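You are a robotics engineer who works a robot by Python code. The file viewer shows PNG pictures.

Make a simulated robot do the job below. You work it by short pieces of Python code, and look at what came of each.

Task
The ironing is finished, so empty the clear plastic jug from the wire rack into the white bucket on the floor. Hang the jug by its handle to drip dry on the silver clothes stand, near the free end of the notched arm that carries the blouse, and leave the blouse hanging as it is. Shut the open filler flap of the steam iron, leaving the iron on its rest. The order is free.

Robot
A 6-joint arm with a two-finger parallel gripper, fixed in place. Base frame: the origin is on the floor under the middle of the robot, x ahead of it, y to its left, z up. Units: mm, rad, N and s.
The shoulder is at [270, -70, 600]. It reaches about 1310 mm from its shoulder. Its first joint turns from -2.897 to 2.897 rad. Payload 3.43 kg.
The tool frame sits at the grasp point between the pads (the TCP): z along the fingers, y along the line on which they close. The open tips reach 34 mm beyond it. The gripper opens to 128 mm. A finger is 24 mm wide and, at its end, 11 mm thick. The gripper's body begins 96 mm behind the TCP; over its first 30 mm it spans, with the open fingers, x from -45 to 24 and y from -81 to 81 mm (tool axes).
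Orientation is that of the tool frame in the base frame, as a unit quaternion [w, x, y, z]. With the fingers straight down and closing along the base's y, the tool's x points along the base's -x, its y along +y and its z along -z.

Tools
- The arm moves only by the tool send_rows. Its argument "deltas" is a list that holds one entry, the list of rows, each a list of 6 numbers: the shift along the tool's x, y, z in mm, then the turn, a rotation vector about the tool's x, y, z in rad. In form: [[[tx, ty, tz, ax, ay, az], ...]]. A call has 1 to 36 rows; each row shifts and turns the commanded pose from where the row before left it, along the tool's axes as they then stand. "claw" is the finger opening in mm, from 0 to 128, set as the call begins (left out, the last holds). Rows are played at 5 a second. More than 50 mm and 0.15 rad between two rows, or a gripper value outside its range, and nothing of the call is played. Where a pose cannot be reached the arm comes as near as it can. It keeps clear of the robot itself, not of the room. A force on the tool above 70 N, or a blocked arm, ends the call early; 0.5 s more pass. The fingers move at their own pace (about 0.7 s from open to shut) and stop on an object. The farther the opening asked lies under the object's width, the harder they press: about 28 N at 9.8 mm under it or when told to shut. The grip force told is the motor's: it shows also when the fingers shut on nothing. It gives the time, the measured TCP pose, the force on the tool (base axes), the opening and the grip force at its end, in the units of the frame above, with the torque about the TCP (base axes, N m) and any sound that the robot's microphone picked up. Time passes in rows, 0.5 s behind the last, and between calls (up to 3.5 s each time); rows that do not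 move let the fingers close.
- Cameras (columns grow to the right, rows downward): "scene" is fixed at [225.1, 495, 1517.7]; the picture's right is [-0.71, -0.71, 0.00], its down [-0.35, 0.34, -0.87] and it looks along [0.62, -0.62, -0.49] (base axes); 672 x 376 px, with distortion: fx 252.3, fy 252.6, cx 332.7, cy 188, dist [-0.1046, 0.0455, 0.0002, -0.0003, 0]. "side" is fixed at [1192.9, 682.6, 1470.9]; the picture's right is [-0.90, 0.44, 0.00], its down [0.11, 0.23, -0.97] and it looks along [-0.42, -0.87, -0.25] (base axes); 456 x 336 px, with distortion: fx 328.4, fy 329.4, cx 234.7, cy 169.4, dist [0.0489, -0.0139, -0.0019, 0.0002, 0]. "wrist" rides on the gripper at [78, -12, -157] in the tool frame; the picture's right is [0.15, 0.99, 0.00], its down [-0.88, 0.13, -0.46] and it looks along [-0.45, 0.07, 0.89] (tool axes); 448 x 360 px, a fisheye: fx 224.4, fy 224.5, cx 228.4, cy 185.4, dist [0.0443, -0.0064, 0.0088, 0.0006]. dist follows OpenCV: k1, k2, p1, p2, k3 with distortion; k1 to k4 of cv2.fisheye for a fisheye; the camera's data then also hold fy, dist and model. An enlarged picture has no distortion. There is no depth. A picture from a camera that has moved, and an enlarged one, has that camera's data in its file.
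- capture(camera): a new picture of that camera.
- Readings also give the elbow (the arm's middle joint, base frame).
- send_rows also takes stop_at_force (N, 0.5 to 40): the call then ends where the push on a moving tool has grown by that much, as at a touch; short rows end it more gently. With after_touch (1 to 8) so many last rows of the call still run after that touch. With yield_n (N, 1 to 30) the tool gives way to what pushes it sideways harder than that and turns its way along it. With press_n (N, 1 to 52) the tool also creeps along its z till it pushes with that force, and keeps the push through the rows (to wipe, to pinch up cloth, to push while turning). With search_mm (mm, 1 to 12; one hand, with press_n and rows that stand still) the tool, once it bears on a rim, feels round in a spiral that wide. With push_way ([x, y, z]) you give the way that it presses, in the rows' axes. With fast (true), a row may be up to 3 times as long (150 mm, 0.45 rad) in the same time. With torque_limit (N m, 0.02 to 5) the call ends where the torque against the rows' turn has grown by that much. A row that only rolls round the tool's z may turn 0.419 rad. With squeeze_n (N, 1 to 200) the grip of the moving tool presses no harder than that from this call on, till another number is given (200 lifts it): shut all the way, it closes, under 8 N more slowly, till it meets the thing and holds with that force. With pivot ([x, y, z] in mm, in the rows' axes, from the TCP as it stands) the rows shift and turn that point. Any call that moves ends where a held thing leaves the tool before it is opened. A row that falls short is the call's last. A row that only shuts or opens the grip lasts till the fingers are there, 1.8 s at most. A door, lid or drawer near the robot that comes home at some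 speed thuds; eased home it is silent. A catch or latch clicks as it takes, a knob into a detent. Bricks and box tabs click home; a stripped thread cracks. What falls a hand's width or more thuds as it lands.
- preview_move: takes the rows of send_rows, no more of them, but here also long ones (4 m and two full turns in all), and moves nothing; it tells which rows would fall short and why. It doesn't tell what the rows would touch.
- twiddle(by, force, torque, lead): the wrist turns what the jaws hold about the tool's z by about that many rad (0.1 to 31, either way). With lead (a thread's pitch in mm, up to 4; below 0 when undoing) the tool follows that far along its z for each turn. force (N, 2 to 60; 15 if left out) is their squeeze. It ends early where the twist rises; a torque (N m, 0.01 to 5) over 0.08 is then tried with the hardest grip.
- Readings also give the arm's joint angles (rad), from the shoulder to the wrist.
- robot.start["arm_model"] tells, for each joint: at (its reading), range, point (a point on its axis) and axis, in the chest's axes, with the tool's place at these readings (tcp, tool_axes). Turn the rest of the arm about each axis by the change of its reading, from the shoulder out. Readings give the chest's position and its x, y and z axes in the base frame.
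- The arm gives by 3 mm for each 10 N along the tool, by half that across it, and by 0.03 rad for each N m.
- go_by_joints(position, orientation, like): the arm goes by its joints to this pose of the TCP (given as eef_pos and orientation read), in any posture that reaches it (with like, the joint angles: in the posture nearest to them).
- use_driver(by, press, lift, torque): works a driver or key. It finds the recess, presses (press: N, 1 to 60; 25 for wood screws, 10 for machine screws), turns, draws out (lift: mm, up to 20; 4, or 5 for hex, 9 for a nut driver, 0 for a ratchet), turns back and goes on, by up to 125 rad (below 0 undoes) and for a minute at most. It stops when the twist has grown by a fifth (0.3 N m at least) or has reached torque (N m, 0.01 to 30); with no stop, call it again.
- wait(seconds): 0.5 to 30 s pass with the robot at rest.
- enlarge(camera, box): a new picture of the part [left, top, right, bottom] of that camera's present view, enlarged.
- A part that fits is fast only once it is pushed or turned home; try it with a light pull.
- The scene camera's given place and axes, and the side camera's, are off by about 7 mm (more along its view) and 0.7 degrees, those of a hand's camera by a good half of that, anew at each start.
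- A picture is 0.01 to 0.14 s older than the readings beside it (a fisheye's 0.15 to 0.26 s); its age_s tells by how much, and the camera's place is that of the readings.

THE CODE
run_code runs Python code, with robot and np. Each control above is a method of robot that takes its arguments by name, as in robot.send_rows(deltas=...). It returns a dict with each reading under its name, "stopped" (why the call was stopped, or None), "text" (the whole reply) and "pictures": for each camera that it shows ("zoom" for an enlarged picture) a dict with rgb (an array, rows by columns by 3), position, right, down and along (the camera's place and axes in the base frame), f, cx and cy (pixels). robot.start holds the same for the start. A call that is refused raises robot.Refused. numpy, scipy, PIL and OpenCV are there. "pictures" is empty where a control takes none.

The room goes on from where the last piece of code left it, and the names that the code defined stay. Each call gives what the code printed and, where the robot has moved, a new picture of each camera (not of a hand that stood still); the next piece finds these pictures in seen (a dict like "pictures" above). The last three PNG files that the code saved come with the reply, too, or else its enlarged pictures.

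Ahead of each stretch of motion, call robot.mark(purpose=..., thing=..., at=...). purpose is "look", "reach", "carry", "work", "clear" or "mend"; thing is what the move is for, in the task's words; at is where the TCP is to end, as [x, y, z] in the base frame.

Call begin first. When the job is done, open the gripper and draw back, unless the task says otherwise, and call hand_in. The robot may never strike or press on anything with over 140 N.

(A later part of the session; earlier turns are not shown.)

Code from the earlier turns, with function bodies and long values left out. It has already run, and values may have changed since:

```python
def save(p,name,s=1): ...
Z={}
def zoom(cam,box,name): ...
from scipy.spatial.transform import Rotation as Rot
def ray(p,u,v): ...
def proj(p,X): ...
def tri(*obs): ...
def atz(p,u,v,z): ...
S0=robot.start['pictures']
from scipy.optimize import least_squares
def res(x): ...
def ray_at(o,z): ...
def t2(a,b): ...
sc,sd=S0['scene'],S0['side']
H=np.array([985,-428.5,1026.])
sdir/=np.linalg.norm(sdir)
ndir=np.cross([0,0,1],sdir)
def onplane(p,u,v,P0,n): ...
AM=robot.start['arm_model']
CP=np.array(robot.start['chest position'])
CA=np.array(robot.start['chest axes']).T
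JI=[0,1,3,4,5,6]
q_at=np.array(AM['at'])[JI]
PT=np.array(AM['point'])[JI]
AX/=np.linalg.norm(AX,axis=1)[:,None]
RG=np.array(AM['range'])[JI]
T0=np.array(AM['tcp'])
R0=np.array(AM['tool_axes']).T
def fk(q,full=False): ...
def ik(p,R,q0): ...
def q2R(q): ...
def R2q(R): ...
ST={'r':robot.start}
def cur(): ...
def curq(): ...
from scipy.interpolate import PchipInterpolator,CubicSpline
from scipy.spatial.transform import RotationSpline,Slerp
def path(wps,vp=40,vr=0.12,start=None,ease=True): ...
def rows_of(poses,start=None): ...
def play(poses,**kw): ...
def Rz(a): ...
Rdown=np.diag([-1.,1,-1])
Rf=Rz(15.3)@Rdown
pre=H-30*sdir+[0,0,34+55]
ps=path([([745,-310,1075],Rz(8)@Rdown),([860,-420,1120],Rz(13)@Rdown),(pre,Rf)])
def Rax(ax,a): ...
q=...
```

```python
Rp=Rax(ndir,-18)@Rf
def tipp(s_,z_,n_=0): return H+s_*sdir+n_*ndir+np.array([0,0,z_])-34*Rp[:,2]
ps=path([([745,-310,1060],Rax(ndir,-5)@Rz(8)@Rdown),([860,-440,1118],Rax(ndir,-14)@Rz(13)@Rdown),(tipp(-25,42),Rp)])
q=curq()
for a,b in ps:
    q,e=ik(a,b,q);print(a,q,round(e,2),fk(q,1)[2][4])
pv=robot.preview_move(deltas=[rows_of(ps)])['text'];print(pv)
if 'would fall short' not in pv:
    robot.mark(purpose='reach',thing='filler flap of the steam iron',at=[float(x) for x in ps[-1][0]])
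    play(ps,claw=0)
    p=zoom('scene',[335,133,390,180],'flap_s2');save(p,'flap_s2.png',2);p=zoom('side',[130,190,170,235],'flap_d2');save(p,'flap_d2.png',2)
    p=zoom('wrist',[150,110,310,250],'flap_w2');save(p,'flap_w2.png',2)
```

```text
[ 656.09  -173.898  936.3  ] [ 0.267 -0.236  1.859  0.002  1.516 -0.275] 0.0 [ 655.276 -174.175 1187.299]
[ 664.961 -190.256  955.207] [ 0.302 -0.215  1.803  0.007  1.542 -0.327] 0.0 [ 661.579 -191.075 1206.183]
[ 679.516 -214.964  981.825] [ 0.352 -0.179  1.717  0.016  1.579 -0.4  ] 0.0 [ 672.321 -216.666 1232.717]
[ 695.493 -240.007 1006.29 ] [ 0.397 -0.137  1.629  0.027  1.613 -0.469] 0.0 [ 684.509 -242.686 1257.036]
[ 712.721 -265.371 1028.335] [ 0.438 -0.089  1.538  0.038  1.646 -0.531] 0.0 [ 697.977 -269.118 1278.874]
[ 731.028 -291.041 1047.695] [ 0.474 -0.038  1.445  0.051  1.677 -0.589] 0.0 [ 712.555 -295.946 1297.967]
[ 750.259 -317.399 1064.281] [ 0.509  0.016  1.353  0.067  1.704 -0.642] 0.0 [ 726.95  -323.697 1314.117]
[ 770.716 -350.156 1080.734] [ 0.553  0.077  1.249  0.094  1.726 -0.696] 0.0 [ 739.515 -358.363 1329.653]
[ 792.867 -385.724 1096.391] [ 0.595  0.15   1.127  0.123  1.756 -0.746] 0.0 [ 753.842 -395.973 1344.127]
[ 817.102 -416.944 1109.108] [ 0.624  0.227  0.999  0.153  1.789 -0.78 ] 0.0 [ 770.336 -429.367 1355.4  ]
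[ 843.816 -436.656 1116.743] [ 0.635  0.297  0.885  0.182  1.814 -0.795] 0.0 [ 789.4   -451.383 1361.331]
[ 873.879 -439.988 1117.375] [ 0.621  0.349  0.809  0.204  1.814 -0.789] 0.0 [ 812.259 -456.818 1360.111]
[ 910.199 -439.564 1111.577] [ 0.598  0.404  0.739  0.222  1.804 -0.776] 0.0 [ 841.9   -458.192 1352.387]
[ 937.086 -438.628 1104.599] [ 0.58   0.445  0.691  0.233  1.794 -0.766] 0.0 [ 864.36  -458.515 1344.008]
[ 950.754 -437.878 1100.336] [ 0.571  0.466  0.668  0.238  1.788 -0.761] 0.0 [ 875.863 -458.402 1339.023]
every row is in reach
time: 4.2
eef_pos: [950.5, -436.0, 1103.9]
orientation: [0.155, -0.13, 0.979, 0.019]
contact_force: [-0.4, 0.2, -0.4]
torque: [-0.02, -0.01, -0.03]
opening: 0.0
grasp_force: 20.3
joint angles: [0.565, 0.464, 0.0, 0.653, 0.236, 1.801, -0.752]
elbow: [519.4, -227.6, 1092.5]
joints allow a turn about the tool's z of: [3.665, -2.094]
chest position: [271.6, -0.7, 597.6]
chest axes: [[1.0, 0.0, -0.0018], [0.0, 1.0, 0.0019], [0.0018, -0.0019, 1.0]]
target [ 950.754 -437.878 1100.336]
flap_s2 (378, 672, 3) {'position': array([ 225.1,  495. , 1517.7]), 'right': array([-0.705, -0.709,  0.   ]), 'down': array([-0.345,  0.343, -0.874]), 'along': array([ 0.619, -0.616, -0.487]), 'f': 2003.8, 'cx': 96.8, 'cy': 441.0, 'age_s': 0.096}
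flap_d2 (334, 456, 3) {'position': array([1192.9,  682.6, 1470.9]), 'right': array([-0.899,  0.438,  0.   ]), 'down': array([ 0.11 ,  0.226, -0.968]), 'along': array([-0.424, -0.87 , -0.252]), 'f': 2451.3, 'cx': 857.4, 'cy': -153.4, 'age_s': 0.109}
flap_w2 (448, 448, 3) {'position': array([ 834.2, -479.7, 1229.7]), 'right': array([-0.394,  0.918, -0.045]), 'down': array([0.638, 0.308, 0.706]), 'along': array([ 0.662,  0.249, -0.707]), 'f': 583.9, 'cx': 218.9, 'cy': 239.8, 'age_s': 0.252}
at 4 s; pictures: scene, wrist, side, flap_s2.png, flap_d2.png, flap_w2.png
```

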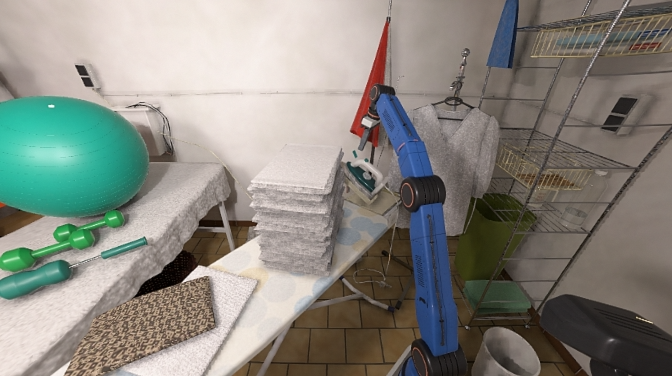

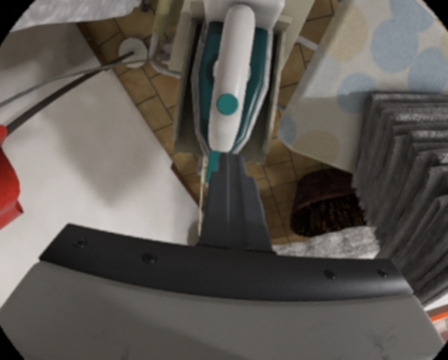

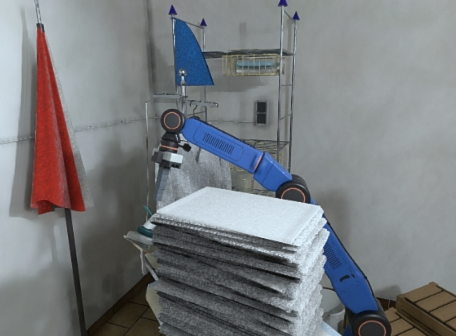

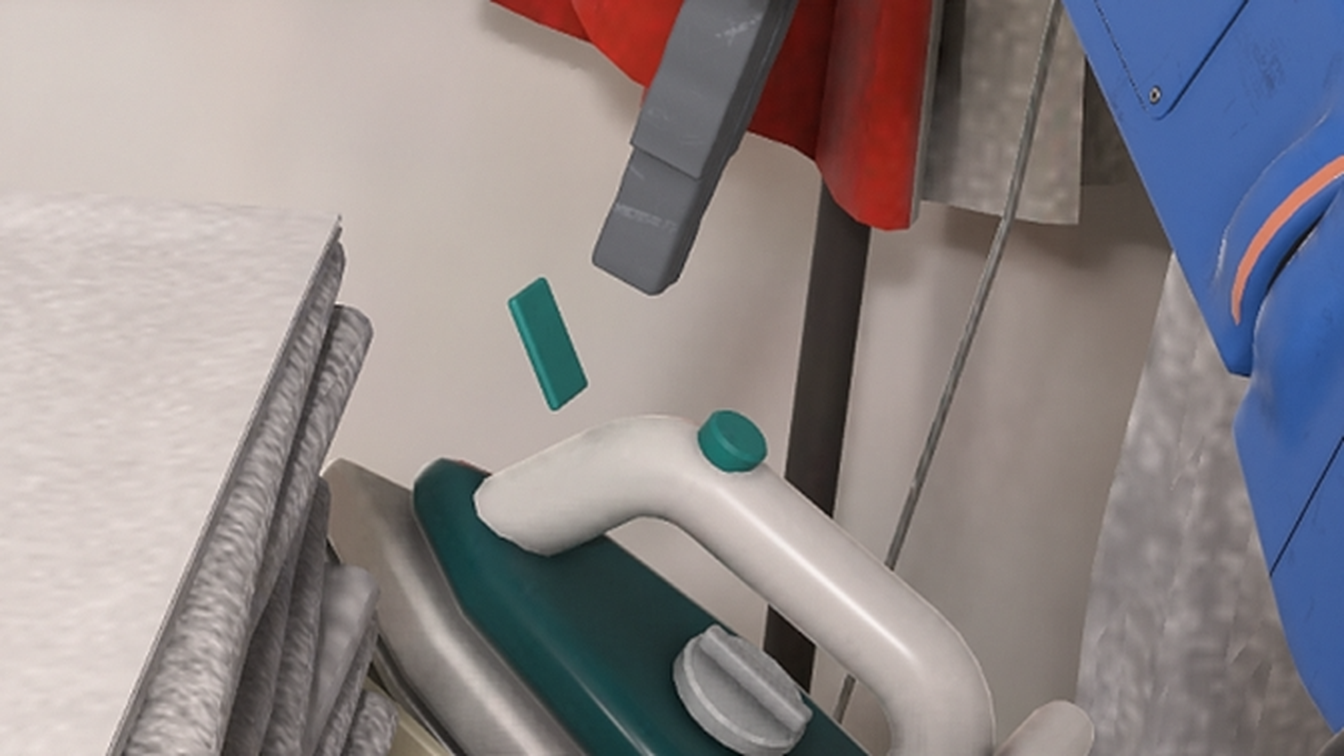

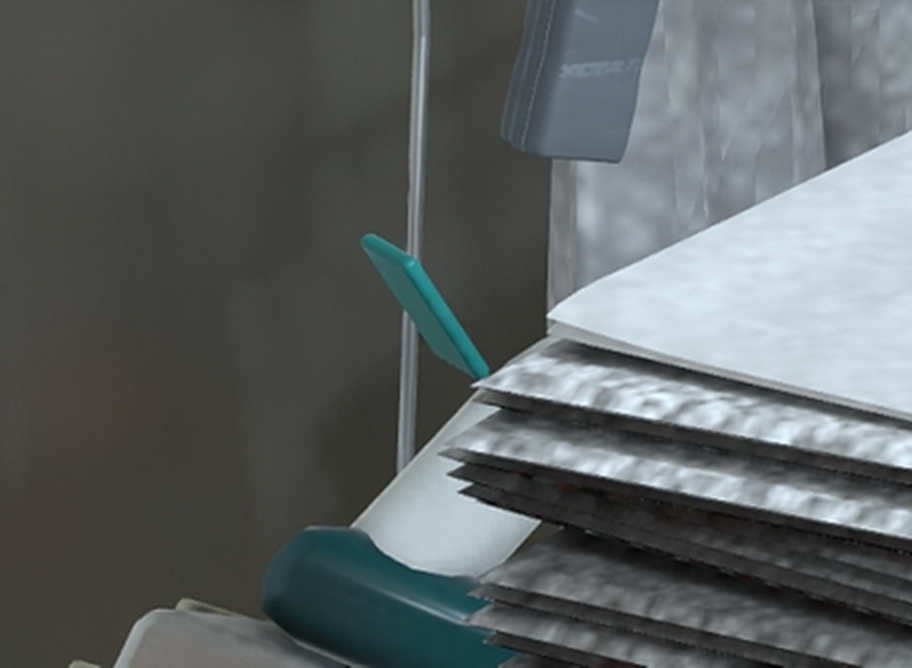

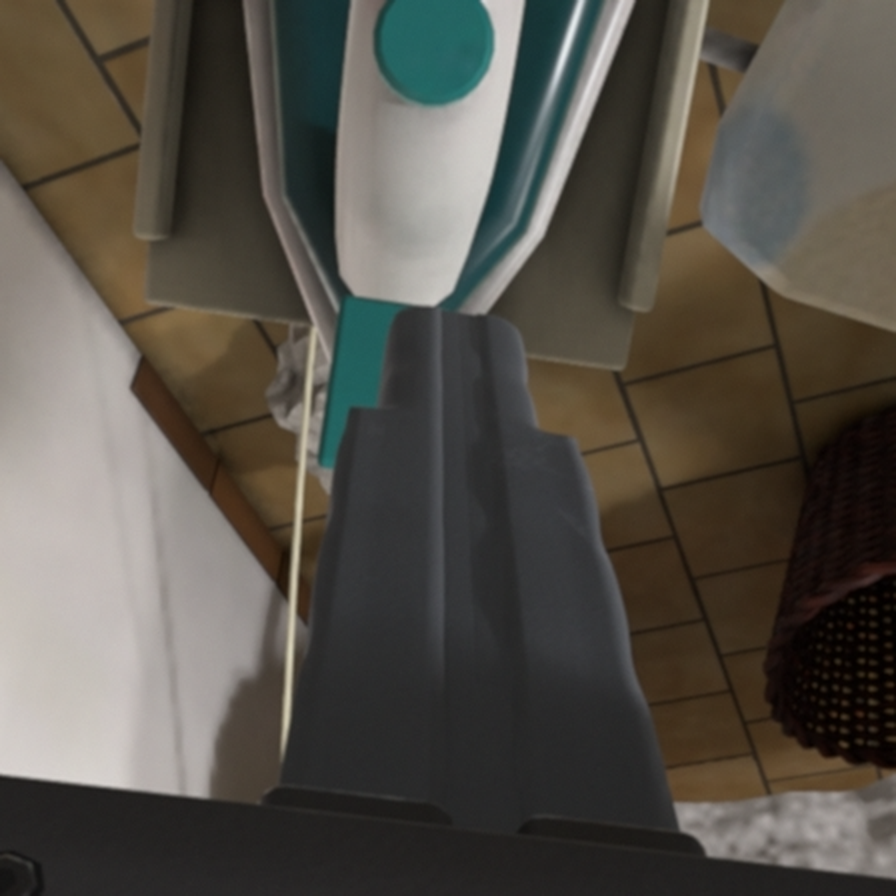

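```python
p,R=cur()
tipc=[p+R@np.array(x) for x in [(-12,11,34),(12,11,34),(-12,-11,34),(12,-11,34),(12,0,34)]]
for n in ['flap_s2','flap_d2','flap_w2']:
    print(n,(proj(Z[n],tipc)*2+.5).round(0).tolist(), 'hinge',(proj(Z[n],[H])*2).round(0))
print(tri(('flap_s2',594/2,262/2),('flap_d2',540/2,155/2)),tipc[0])
print(tri(('flap_s2',657/2,296/2),('flap_d2',621/2,163/2)),tipc[1])
print('bot far',tri(('flap_s2',587/2,385/2),('flap_w2',346/2,297/2)),tri(('flap_d2',440/2,357/2),('flap_w2',346/2,297/2)))
print('top far',tri(('flap_s2',543/2,278/2),('flap_w2',320/2,466/2)),tri(('flap_d2',368/2,236/2),('flap_w2',320/2,466/2)))
print('btn',tri(('flap_s2',738/2,435/2),('flap_w2',434/2,45/2)))
S1=dict(seen)
p=zoom('scene',[470,140,620,260],'rack2');save(p,'rack2.png',2);p=zoom('side',[225,130,305,200],'rack2d');save(p,'rack2d.png',2);p=zoom('scene',[515,182,570,216],'jug2');save(p,'jug2.png',2)
```

```text
flap_s2 [[595.0, 287.0], [662.0, 323.0], [625.0, 265.0], [691.0, 300.0], [676.0, 312.0]] hinge [[566. 413.]]
flap_d2 [[520.0, 156.0], [608.0, 164.0], [475.0, 132.0], [564.0, 140.0], [586.0, 152.0]] hinge [[455. 350.]]
flap_w2 [[488.0, 454.0], [511.0, 331.0], [368.0, 439.0], [385.0, 313.0], [448.0, 322.0]] hinge [[423. 335.]]
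(array([ 965.8, -414.2, 1081. ]), [4.2, 4.2]) [ 968.805 -419.759 1075.227]
(array([ 945.6, -420.5, 1073.7]), [4.2, 4.2]) [ 946.77  -425.729 1067.822]
bot far (array([ 987. , -445.9, 1026.8]), [4.2, 4.2]) (array([ 986.5, -446. , 1018.6]), [1.3, 1.3])
top far (array([1005.2, -441.8, 1059.6]), [3.5, 3.5]) (array([1002.6, -441.6, 1054.5]), [2.1, 2.1])
btn (array([ 927.8, -450.2, 1026.5]), [4.4, 4.4])
rack2 (378, 672, 3) {'position': array([ 225.1,  495. , 1517.7]), 'right': array([-0.705, -0.709,  0.   ]), 'down': array([-0.345,  0.343, -0.874]), 'along': array([ 0.619, -0.616, -0.487]), 'f': 749.8, 'cx': -326.7, 'cy': 151.0, 'age_s': 0.096}
rack2d (334, 456, 3) {'position': array([1192.9,  682.6, 1470.9]), 'right': array([-0.899,  0.438,  0.   ]), 'down': array([ 0.11 ,  0.226, -0.968]), 'along': array([-0.424, -0.87 , -0.252]), 'f': 1572.4, 'cx': 83.1, 'cy': 187.7, 'age_s': 0.109}
jug2 (378, 672, 3) {'position': array([ 225.1,  495. , 1517.7]), 'right': array([-0.705, -0.709,  0.   ]), 'down': array([-0.345,  0.343, -0.874]), 'along': array([ 0.619, -0.616, -0.487]), 'f': 2635.7, 'cx': -1980.3, 'cy': 67.4, 'age_s': 0.096}
at 4 s; pictures: rack2.png, rack2d.png, jug2.png
```

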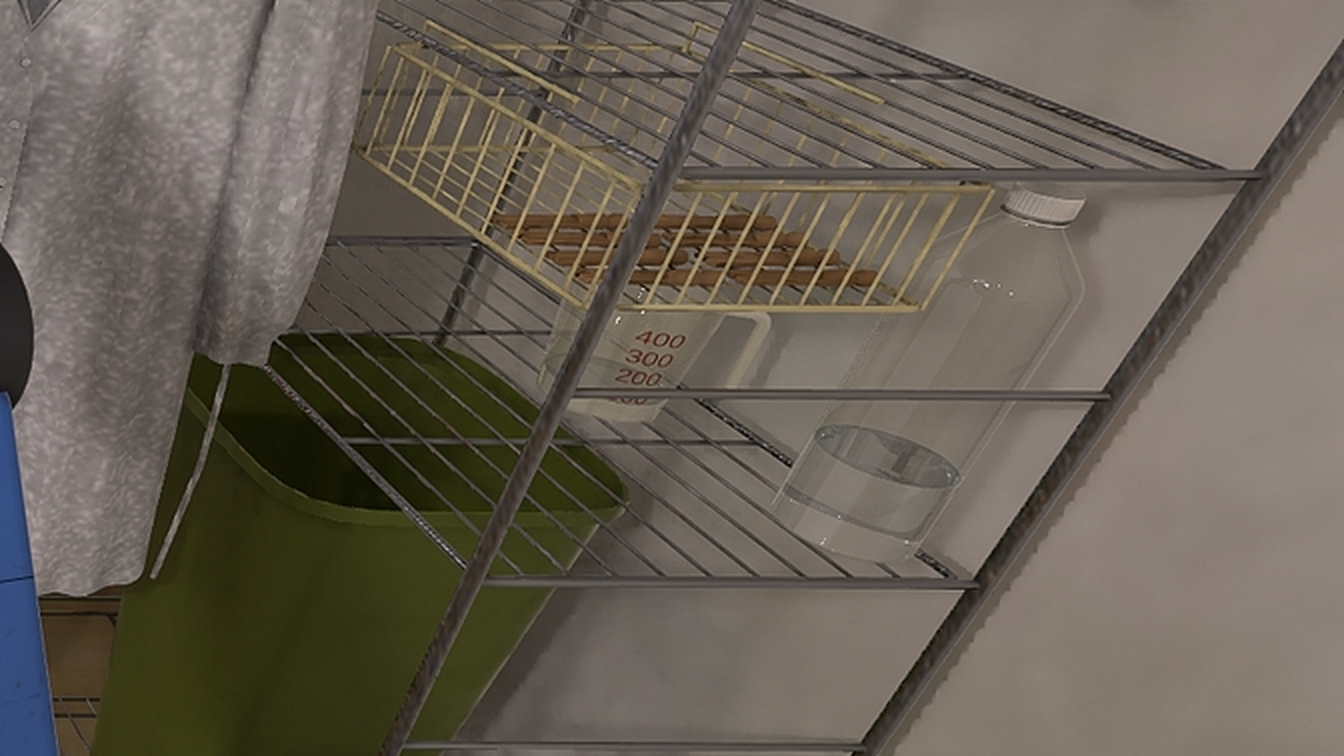

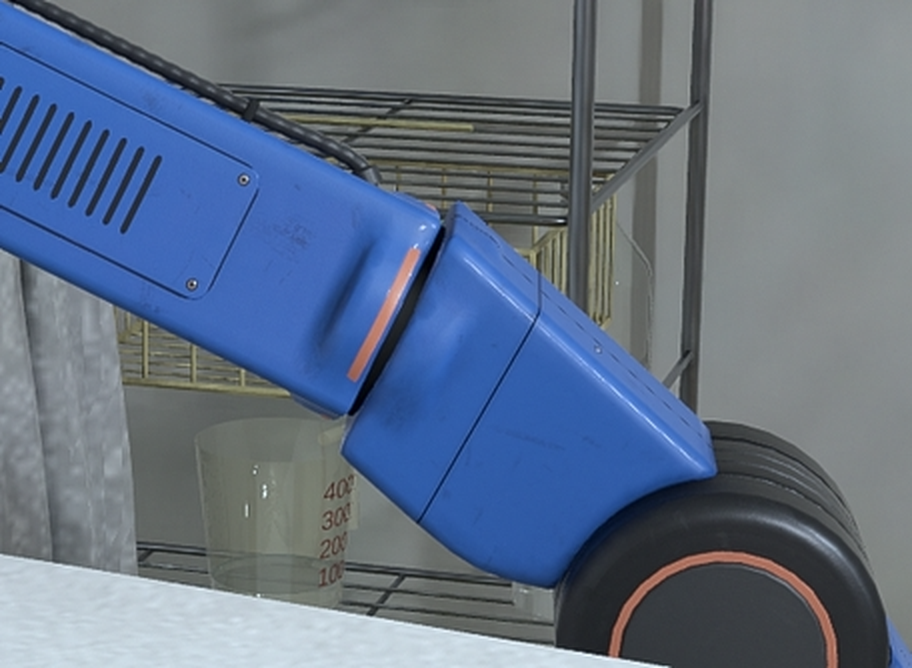

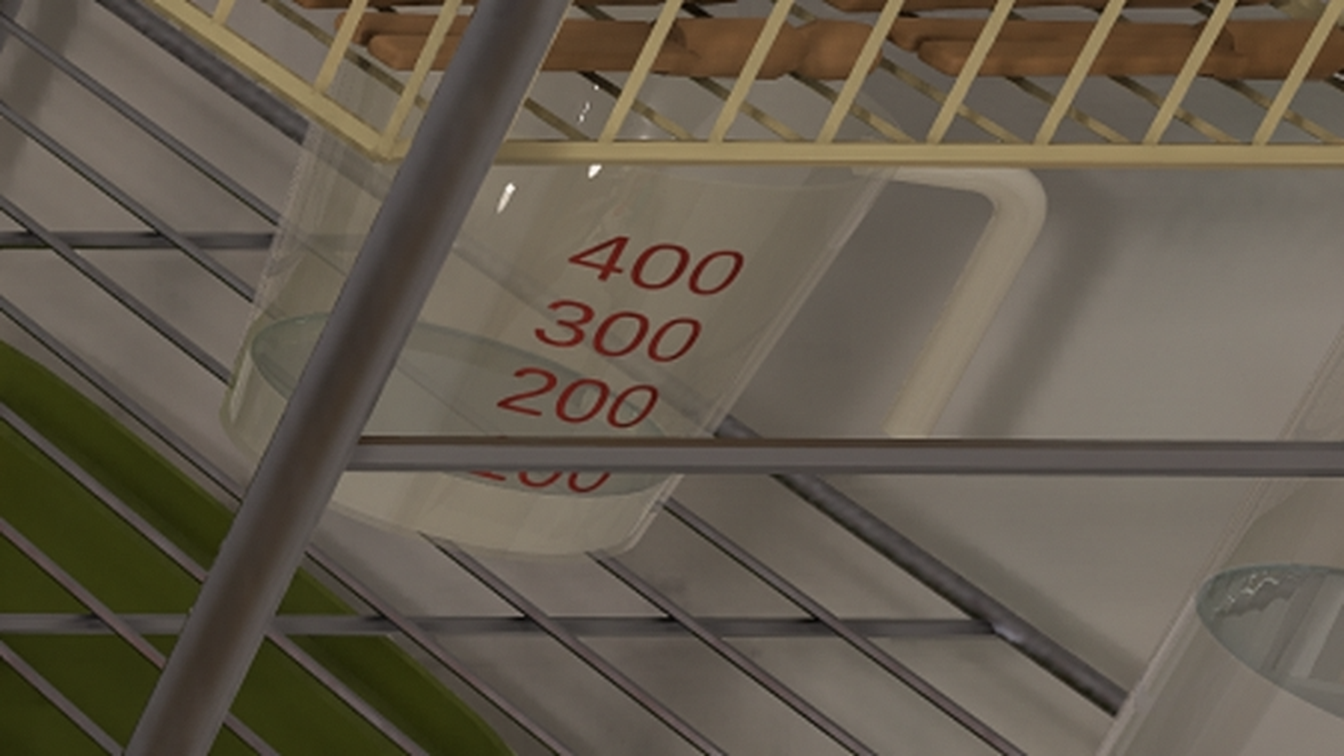

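```python
CAL=[('flap_s2',594/2,262/2,tipc[0]),('flap_s2',657/2,296/2,tipc[1]),('flap_d2',540/2,155/2,tipc[0]),('flap_d2',621/2,163/2,tipc[1])]
H=np.array([985.5,-434.5,1019.5])
be=lambda s_,z_:(tipp(s_+11.4,z_+3.7),Rp)
wps=[(tipp(-8,25),Rp),(tipp(18,18),Rp),be(21,5),be(26,-6),be(23,-15),be(19.5,-19.5),be(16,-23)]
ps=path(wps,vp=4.5,ease=False);print(len(ps))
robot.mark(purpose='work',thing='filler flap of the steam iron',at=[float(x) for x in ps[-1][0]])
play(ps,stop_at_force=6)
p,R=cur();X=p+R@np.array([12,0,34])-H;print('edge',X@sdir,X[2])
p=zoom('scene',[335,133,390,180],'flap_s3');save(p,'flap_s3.png',2);p=zoom('side',[130,190,170,235],'flap_d3');save(p,'flap_d3.png',2)
```

```text
25
time: 10.1
eef_pos: [1002.2, -430.7, 1033.7]
orientation: [0.157, -0.131, 0.979, 0.023]
contact_force: [0.1, 0.1, 1.0]
torque: [0.02, -0.01, 0.05]
opening: 0.0
grasp_force: 20.3
joint angles: [0.525, 0.482, 0.0, 0.785, 0.225, 1.646, -0.747]
elbow: [531.8, -221.7, 1086.4]
joints allow a turn about the tool's z of: [3.665, -2.269]
chest position: [271.7, -0.7, 597.6]
chest axes: [[1.0, -0.0001, -0.0019], [0.0001, 1.0, 0.0019], [0.0019, -0.0019, 1.0]]
heard: thud
stopped in row 25: the force on the tool changed by as much as was asked; the commanded pose now lies on the row's line, as far along as the tool got
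target [1001.793 -430.038 1032.536]
edge 16.362893514858968 -21.8474829632886
flap_s3 (378, 672, 3) {'position': array([ 225.1,  495. , 1517.7]), 'right': array([-0.705, -0.709,  0.   ]), 'down': array([-0.345,  0.343, -0.874]), 'along': array([ 0.619, -0.616, -0.487]), 'f': 2003.8, 'cx': 96.8, 'cy': 441.0, 'age_s': 0.083}
flap_d3 (334, 456, 3) {'position': array([1192.9,  682.6, 1470.9]), 'right': array([-0.899,  0.438,  0.   ]), 'down': array([ 0.11 ,  0.226, -0.968]), 'along': array([-0.424, -0.87 , -0.252]), 'f': 2451.3, 'cx': 857.4, 'cy': -153.4, 'age_s': 0.096}
at 10 s; pictures: scene, wrist, side, flap_s3.png, flap_d3.png
```

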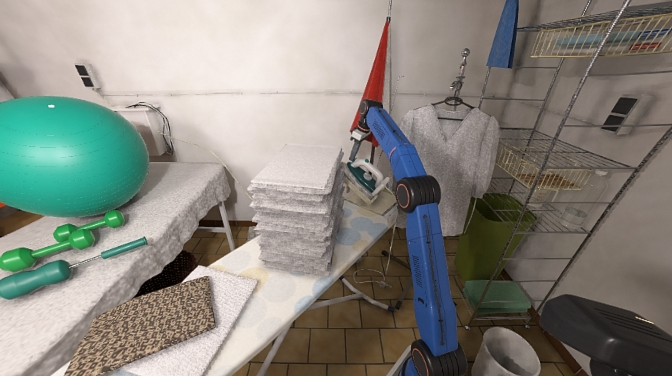

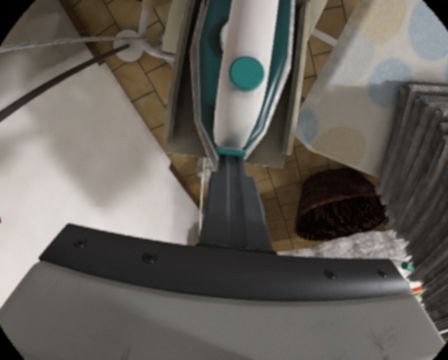

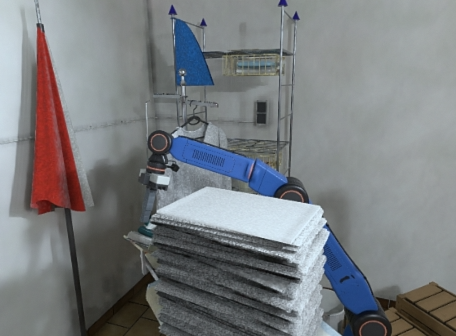

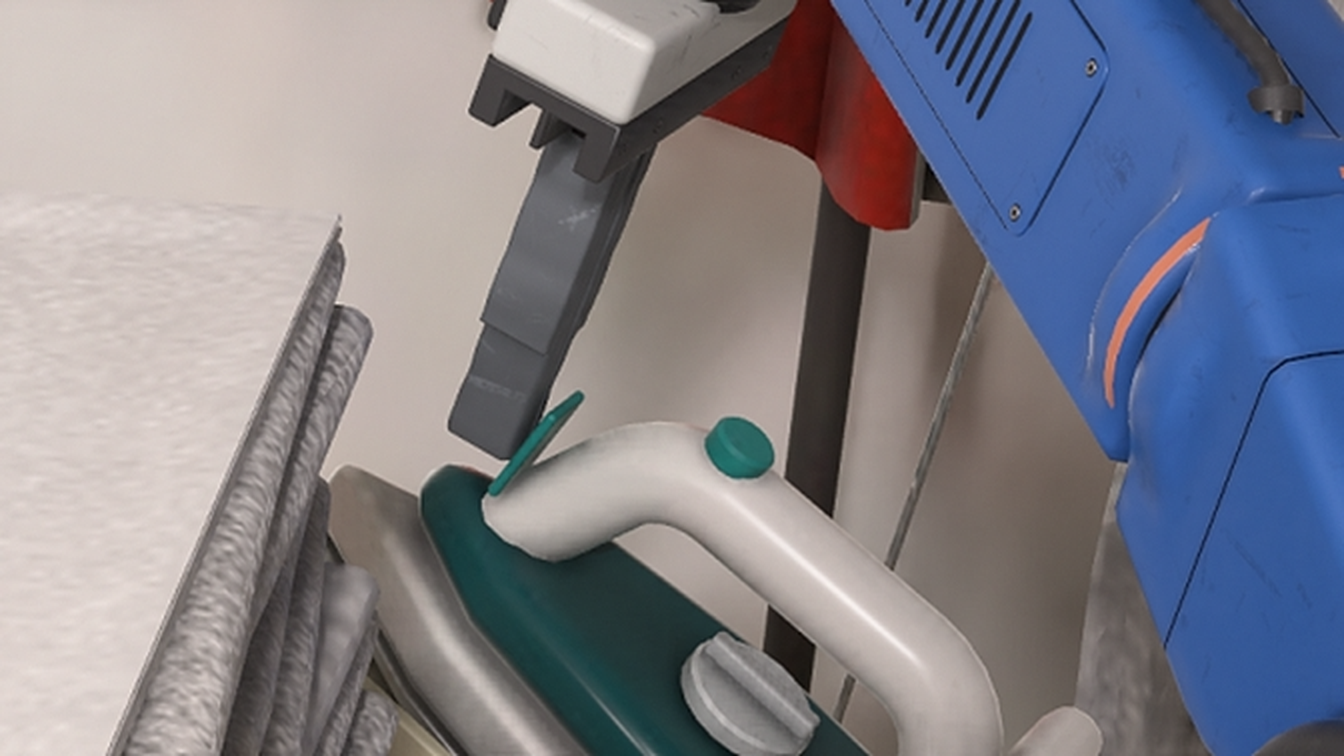

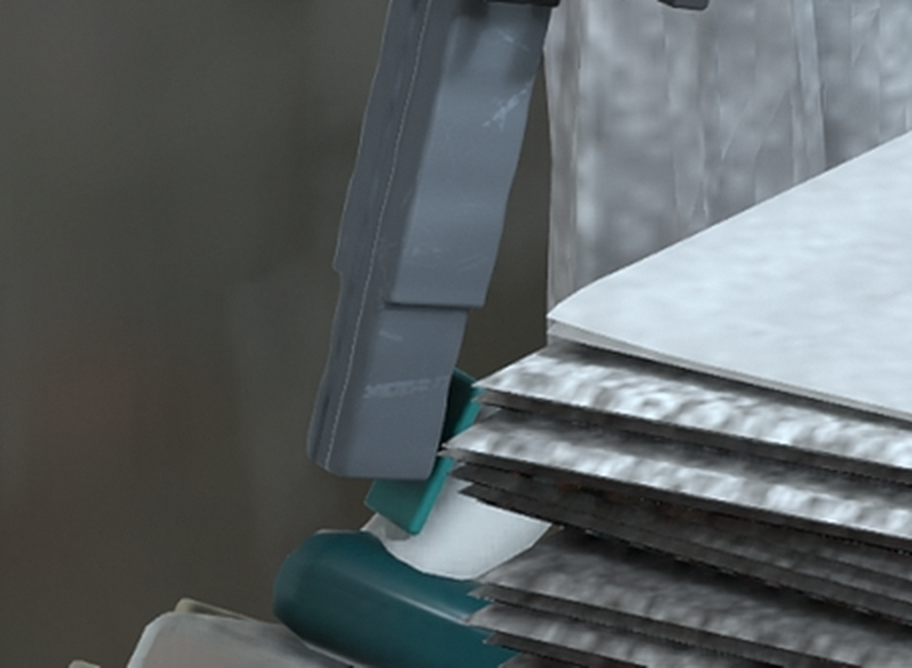

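```python
p,R=cur()
tipc=[p+R@np.array(x) for x in [(-12,11,34),(12,11,34)]]
CAL+=[('flap_s3',448/2,430/2,tipc[0]),('flap_s3',508/2,464/2,tipc[1]),('flap_d3',347/2,476/2,tipc[0]),('flap_d3',431/2,479/2,tipc[1])]
# small rotation correction for each fixed camera
CORR={}
for cam,key in [('scene','_s'),('side','_d')]:
    w=[]
    for n,u,v,X in CAL:
        if key in n:
            o,d=ray(Z[n],u,v);t=(X-o)/np.linalg.norm(X-o);w.append(np.cross(d,t))
    print(cam,np.degrees(w));CORR[cam]=Rot.from_rotvec(np.mean(w,0)).as_matrix()
def C(p):
    if isinstance(p,str):p=Z[p]
    for cam in CORR:
        if np.linalg.norm(p['position']-S0[cam]['position'])<1:
            q=dict(p)
            for k in ['right','down','along']: q[k]=CORR[cam]@p[k]
            return q
    return p
def triC(*obs): return tri(*[(C(n),u,v) for n,u,v in obs])
print('flap tip near',triC(('flap_s3',493/2,493/2),('flap_d3',415/2,532/2)),'hinge near',triC(('flap_s3',555/2,417/2),('flap_d3',494/2,385/2)))
print('post base',triC(('flap_s3',490/2,492/2),('flap_d3',365/2,528/2)))
print('400',triC(('jug_s',134,132),('jug_d',523/2,359/2)))
print('handle corner',triC(('jug_s',289,102),('jug_d',548/2,230/2)))
print('handle root',triC(('jug2',870/2,165/2),('jug_d',482/2,246/2)))
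print('handle end',triC(('jug_s',240,203),('jug_d',550/2,455/2)))
print('water c',triC(('jug2',465/2,403/2),('jug_d',372/2,560/2)))
print('shelf FR',triC(('a',328,129),('d',303,95)))
print('shelf BR',triC(('a',581,129),('d',355,47)))
print('basket',triC(('jug_s',20,82),('d',282,181)))
print('ball',triC(('arm_s',369,42),('e',175,52)))
print('arm tip',triC(('arm_s',283,241),('e',322,189)))
p=zoom('scene',[380,95,520,245],'bl_s');save(p,'bl_s.png',2);p=zoom('side',[150,105,250,200],'bl_d');save(p,'bl_d.png',2);p=zoom('scene',[335,145,410,225],'iron_s');save(p,'iron_s.png',2)
```

```text
scene [[ 0.256  0.221 -0.027]
 [ 0.269  0.247 -0.074]
 [ 0.242  0.24  -0.05 ]
 [ 0.25   0.258 -0.083]]
side [[-0.029 -0.072  0.217]
 [-0.02  -0.046  0.137]
 [-0.014 -0.108  0.26 ]
 [ 0.008 -0.08   0.182]]
flap tip near (array([1003.8, -418.4,  986.5]), [0.1, 0.1]) hinge near (array([ 982.3, -422.1, 1018.5]), [0.1, 0.1])
post base (array([1013.2, -428.5,  983. ]), [2.0, 2.0])
400 (array([  212.6, -1077.1,   864.5]), [5.4, 5.4])
handle corner (array([  155.3, -1165.3,   872.6]), [6.3, 6.3])
handle root (array([  183.7, -1154.4,   874.1]), [6.1, 6.1])
handle end (array([  153. , -1166.7,   802.5]), [5.2, 5.2])
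water c (array([  234.2, -1127.4,   792.6]), [5.1, 5.1])
shelf FR (array([ 250.5, -744.5, 1113.8]), [5.3, 5.3])
shelf BR (array([  -22.5, -1021.4,  1112.1]), [4.7, 4.7])
basket (array([ 260.8, -771.9,  998.2]), [3.4, 3.4])
ball (array([ 710.3, -884.1, 1517.9]), [1.2, 1.2])
arm tip (array([ 646.1, -616.5, 1379. ]), [2.1, 2.1])
bl_s (378, 672, 3) {'position': array([ 225.1,  495. , 1517.7]), 'right': array([-0.705, -0.709,  0.   ]), 'down': array([-0.345,  0.343, -0.874]), 'along': array([ 0.619, -0.616, -0.487]), 'f': 602.6, 'cx': 42.7, 'cy': 234.5, 'age_s': 0.082}
bl_d (334, 456, 3) {'position': array([1192.9,  682.6, 1470.9]), 'right': array([-0.899,  0.438,  0.   ]), 'down': array([ 0.11 ,  0.226, -0.968]), 'along': array([-0.424, -0.87 , -0.252]), 'f': 1160.4, 'cx': 350.1, 'cy': 226.0, 'age_s': 0.096}
iron_s (378, 672, 3) {'position': array([ 225.1,  495. , 1517.7]), 'right': array([-0.705, -0.709,  0.   ]), 'down': array([-0.345,  0.343, -0.874]), 'along': array([ 0.619, -0.616, -0.487]), 'f': 1177.8, 'cx': 147.7, 'cy': 202.8, 'age_s': 0.082}
at 10 s; pictures: bl_s.png, bl_d.png, iron_s.png
```

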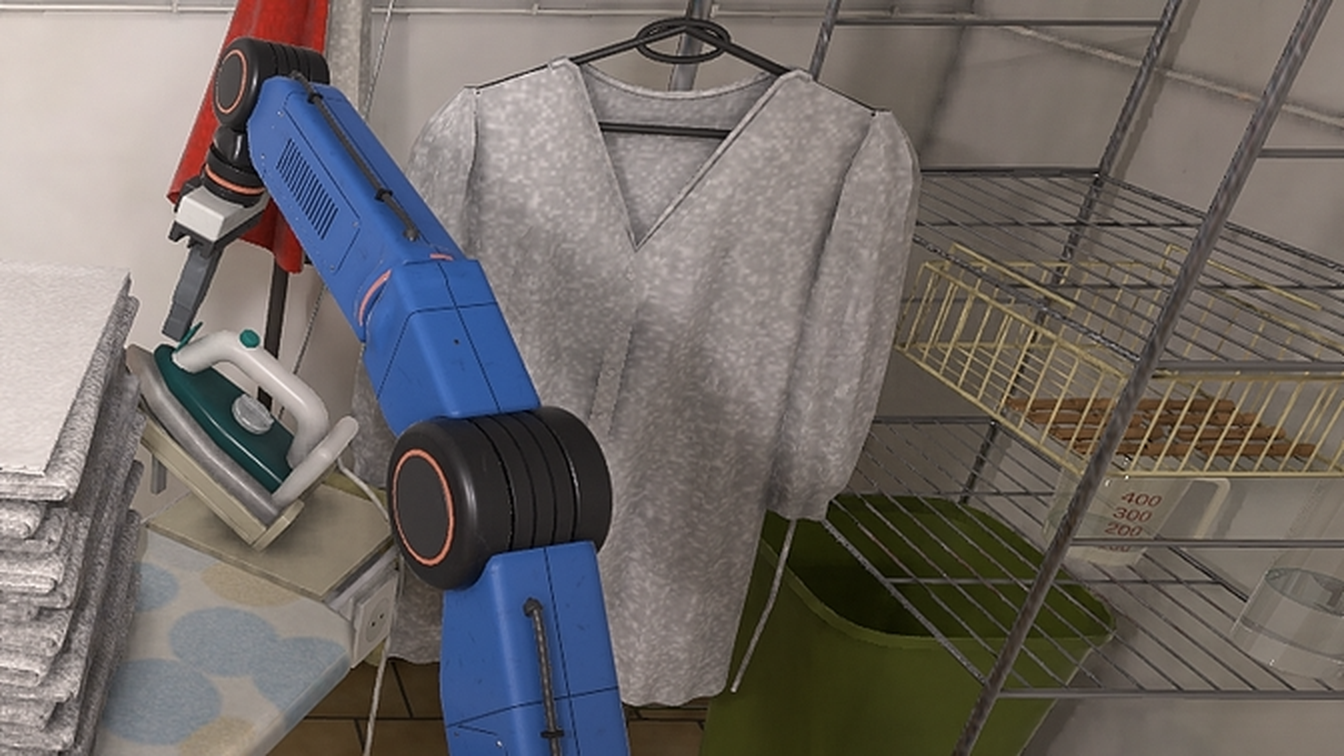

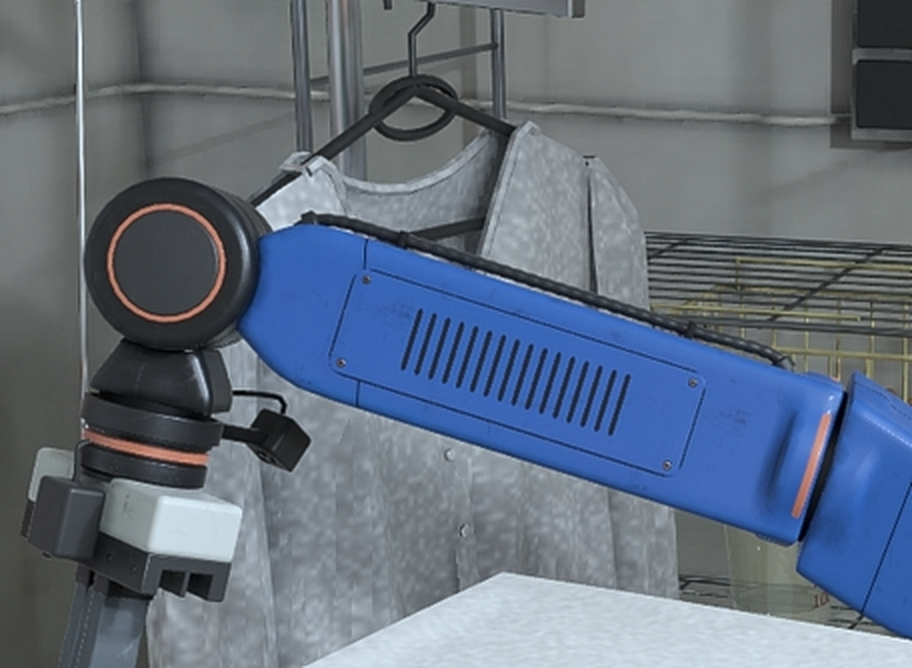

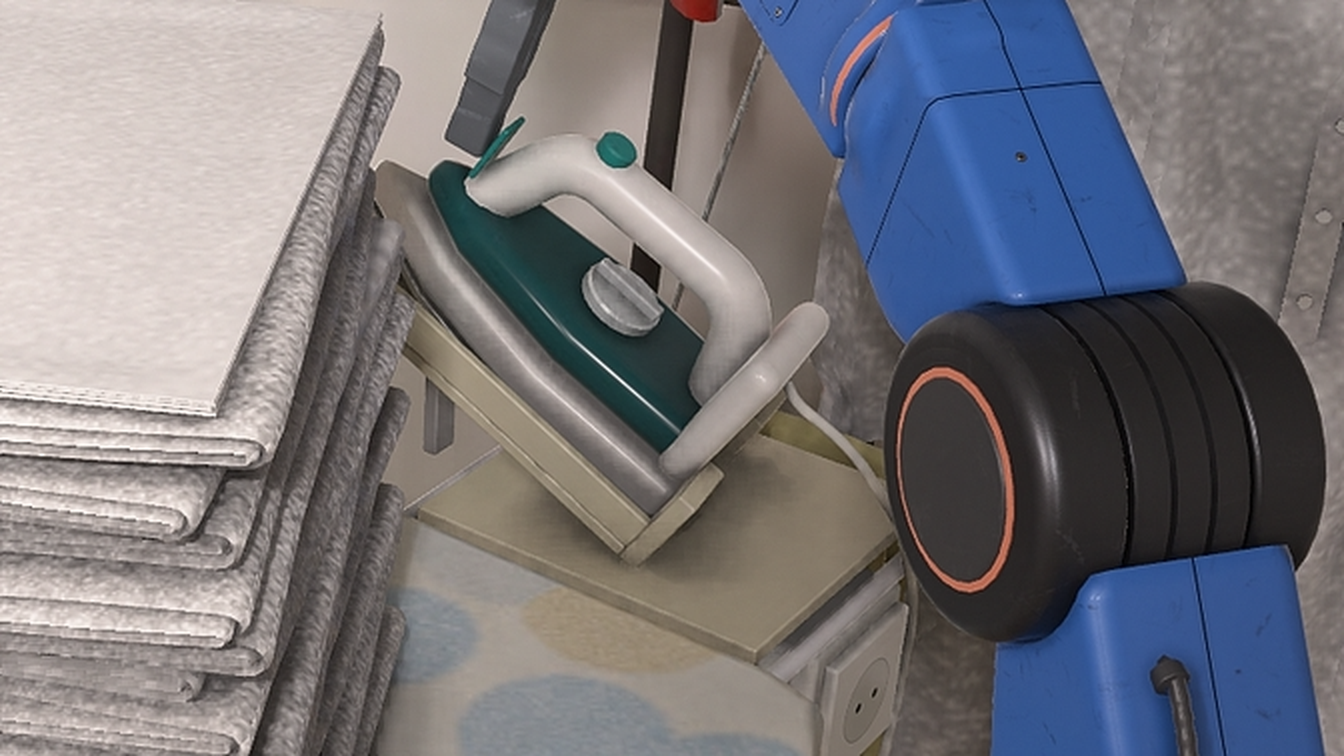

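```python
for off in [60,75]:
    a=onplane(C('iron_s'),414/2,318/2,H+off*ndir,ndir);b=onplane(C('iron_s'),645/2,522/2,H+off*ndir,ndir);d=a-b;print('tilt',np.degrees(np.arctan2(d[2],d@sdir)))
a=onplane(C('flap_s3'),790/2,490/2,H,ndir);b=onplane(C('flap_s3'),940/2,615/2,H,ndir);d=a-b;print('handle tilt',np.degrees(np.arctan2(d[2],d@sdir)))
for n,A,B in [('flap_s3',(493,493),(555,417)),('flap_s2',(513,301),(555,407)),('flap_d3',(415,532),(452,462)),('flap_d2',(412,262),(485,376))]:
    a=onplane(C(n),A[0]/2,A[1]/2,H+12*ndir,ndir);b=onplane(C(n),B[0]/2,B[1]/2,H+12*ndir,ndir);d=a-b;print(n,np.degrees(np.arctan2(d[2],d@sdir)),np.linalg.norm(d))
print('shoulder R',triC(('bl_s',874/2,113/2),('bl_d',588/2,159/2)))
print('neck R',triC(('bl_s',793/2,72/2),('bl_d',528/2,124/2)))
print('neck L',triC(('bl_s',565/2,60/2),('bl_d',310/2,160/2)))
HB=np.array([689,-799,1320.]);bdir=np.array([646.1-710.3,-616.5+884.1,0]);bdir/=np.linalg.norm(bdir);print(bdir)
for n,pts in [('bl_s',[(920,170),(895,340),(865,450),(826,515),(775,512),(730,692),(400,660)]),('bl_d',[(640,220),(652,310),(676,510),(679,595)])]:
    print(n,[onplane(C(n),u/2,v/2,HB,bdir).round(0).tolist() for u,v in pts])
# rack side plane
FR=np.array([250.5,-744.5,1113.8]);BR=np.array([-22.5,-1021.4,1112.1]);dd=(BR-FR);dd[2]=0;dd/=np.linalg.norm(dd);ww=np.cross([0,0,1],dd);print(dd,ww)
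for u,v in [(668,173),(1265,175),(560,393),(1115,396),(475,581),(985,584),(392,745)]:
    print(onplane(C('rack2'),u/2,v/2,FR,ww))
print('front',[onplane(C('rack2'),u/2,v/2,FR,dd).round(0) for u,v in [(270,372),(380,18)]])
print('basket',[atz(C('rack2'),u/2,v/2,995) for u,v in [(358,150),(584,308),(922,308)]])
p=zoom('scene',[341,155,365,172],'flap_s4');save(p,'flap_s4.png',2);p=zoom('side',[138,215,160,232],'flap_d4');save(p,'flap_d4.png',2)
```

```text
tilt 31.478127474083607
tilt 31.47812747408363
handle tilt 30.40963354186851
flap_s3 -56.2224633242303 37.21299976955568
flap_s2 63.6009690373205 36.494484384402824
flap_d3 -54.35995186269304 18.206286464322773
flap_d2 63.67151106711261 36.85789055062086
shoulder R (array([ 526.6, -885.8, 1246.3]), [3.5, 3.5])
neck R (array([ 593.4, -835.2, 1281.5]), [2.5, 2.5])
neck L (array([ 778.5, -741.5, 1279.2]), [1.4, 1.4])
[-0.233  0.972  0.   ]
bl_s [[467.0, -852.0, 1205.0], [441.0, -859.0, 1039.0], [433.0, -860.0, 916.0], [446.0, -857.0, 832.0], [492.0, -846.0, 821.0], [478.0, -850.0, 572.0], [860.0, -758.0, 457.0]]
bl_d [[505.0, -843.0, 1209.0], [495.0, -846.0, 1141.0], [473.0, -851.0, 984.0], [471.0, -851.0, 916.0]]
[-0.702 -0.712  0.   ] [ 0.712 -0.702  0.   ]
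[ 249.112 -745.907 1109.37 ]
[  -27.05  -1026.015  1106.894]
[ 250.881 -744.113  938.661]
[  -28.296 -1027.279   934.658]
[ 248.719 -746.306  767.687]
[  -28.237 -1027.219   762.868]
[ 251.662 -743.321  594.815]
front [array([ 456., -947.,  775.]), array([ 469., -960., 1110.])]
basket [array([ 452.6, -963.6,  995. ]), array([ 259.6, -767.6,  995. ]), array([  91.9, -935.8,  995. ])]
flap_s4 (378, 672, 3) {'position': array([ 225.1,  495. , 1517.7]), 'right': array([-0.705, -0.709,  0.   ]), 'down': array([-0.345,  0.343, -0.874]), 'along': array([ 0.619, -0.616, -0.487]), 'f': 3797.1, 'cx': 29.3, 'cy': 558.0, 'age_s': 0.082}
flap_d4 (334, 456, 3) {'position': array([1192.9,  682.6, 1470.9]), 'right': array([-0.899,  0.438,  0.   ]), 'down': array([ 0.11 ,  0.226, -0.968]), 'along': array([-0.424, -0.87 , -0.252]), 'f': 5194.9, 'cx': 1578.6, 'cy': -684.1, 'age_s': 0.096}
at 10 s; pictures: flap_s4.png, flap_d4.png
```

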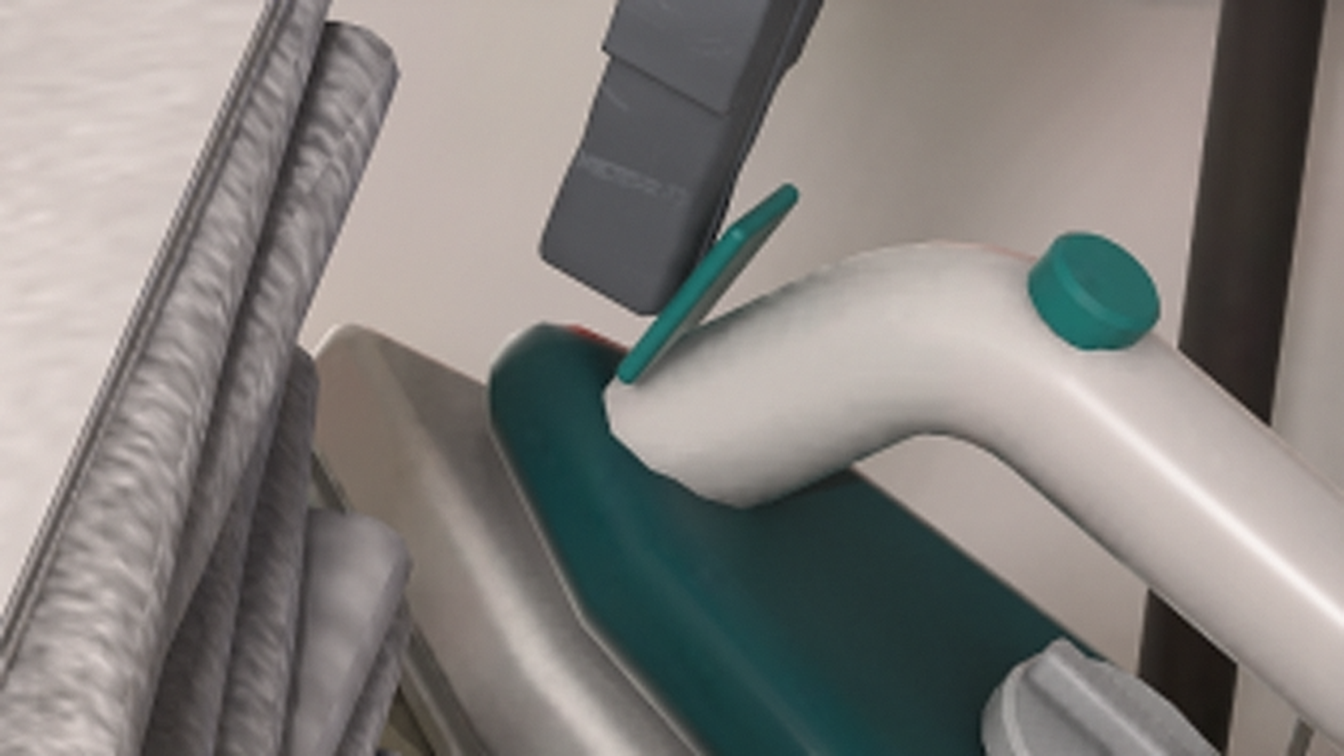

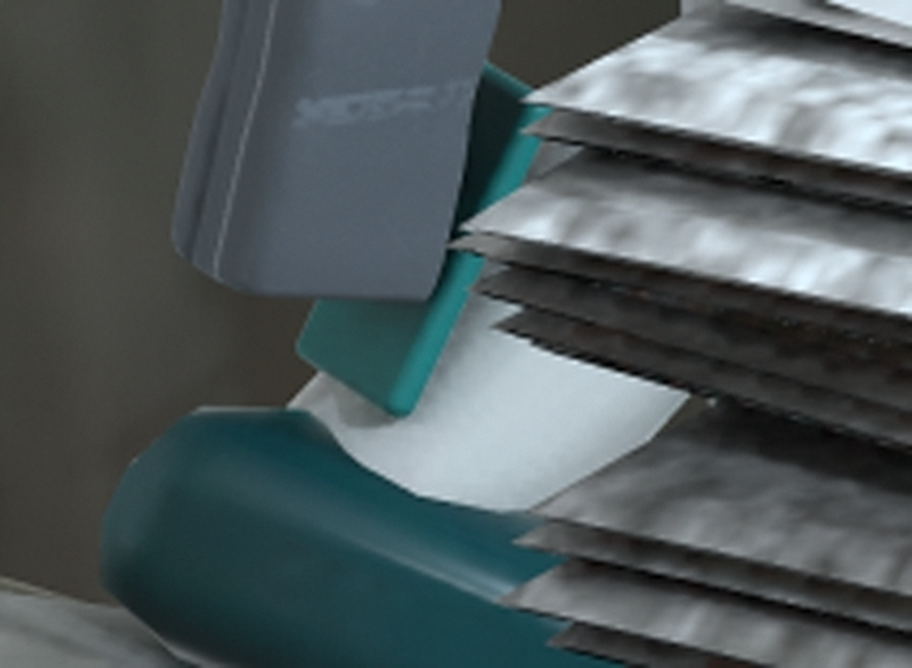

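```python
p,R=cur()
print('cam box',[ (R.T@(onplane(C('bl_d'),u/2,v/2,p-5*R[:,1],R[:,1])-p)).round(0).tolist() for u,v in [(310,437),(290,470),(285,397),(268,410),(22,535),(35,452),(85,395),(220,425)]])
print('body',[ (R.T@(onplane(C('bl_d'),u/2,v/2,p+75*R[:,1],R[:,1])-p)).round(0).tolist() for u,v in [(160,497),(241,502),(140,595),(224,600)]])
# jug fit from silhouettes
def jugpts(x,n=90):
    cx,cy,z0,h,r0,r1=x[:6];a=np.linspace(0,2*np.pi,n)
    return np.c_[cx+r0*np.cos(a),cy+r0*np.sin(a),np.full(n,z0)],np.c_[cx+r1*np.cos(a),cy+r1*np.sin(a),np.full(n,z0+h)]
def pd(poly,pt):
    a=poly[:-1];b=poly[1:];d=b-a;t=np.clip(((pt-a)*d).sum(1)/((d*d).sum(1)+1e-9),0,1);return np.linalg.norm(a+t[:,None]*d-pt,axis=1).min()
for name,Cf in [('raw',lambda n:Z[n]),('corr',C)]:
    def res(x):
        b,t=jugpts(x);o=[]
        for pt in [(183,247),(250,208),(370,196),(480,208),(370,299),(250,287)]: o.append(pd(proj(Cf('jug_d'),t)*2,np.array(pt)))
        for pt in [(522,632),(500,642)]: o.append(pd(proj(Cf('jug_d'),b)*2,np.array(pt)))
        for pt in [(220,410),(245,465),(420,533),(560,554),(630,543)]: o.append(pd(proj(Cf('jug2'),b+[0,0,x[6]])*2,np.array(pt)))
        for pt in [(780,189),(880,172),(340,50)]: o.append(pd(proj(Cf('jug2'),t+[0,0,x[6]])*2,np.array(pt)))
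        return o
    s=least_squares(res,[236,-1115,770,120,44,53,0]);print(name,s.x,s.fun.round(0))
print('saddle',[ (ray(S0['scene'],u,v)[1]) for u,v in [(541,312),(560,297),(672,320)]])
print('platform',[atz(S0['wrist'],u/2,v/2,z) for z in (350,400) for u,v in [(430,55),(710,112)]])
```

```text
cam box [[96.0, -5.0, -176.0], [88.0, -5.0, -157.0], [75.0, -5.0, -194.0], [67.0, -5.0, -186.0], [-53.0, -5.0, -104.0], [-56.0, -5.0, -145.0], [-36.0, -5.0, -176.0], [41.0, -5.0, -174.0]]
body [[-30.0, 75.0, -142.0], [13.0, 75.0, -146.0], [-29.0, 75.0, -96.0], [16.0, 75.0, -98.0]]
raw [  240.529 -1101.155   790.532   110.826    43.856    55.164    -1.831] [1. 0. 0. 2. 2. 0. 3. 2. 5. 7. 4. 3. 4. 3. 1. 4.]
corr [  236.262 -1126.567   781.447   112.165    44.843    55.591   -12.684] [0. 0. 0. 2. 2. 0. 2. 2. 6. 8. 4. 2. 4. 5. 1. 5.]
saddle [array([-0.126, -0.741, -0.659]), array([-0.148, -0.78 , -0.608]), array([-0.297, -0.791, -0.535])]
platform [array([ 421.5, -238.8,  350. ]), array([405.6, 226.8, 350. ]), array([ 432. , -234.5,  400. ]), array([417.1, 199.4, 400. ])]
at 10 s; pictures: none, as the robot has not moved
```

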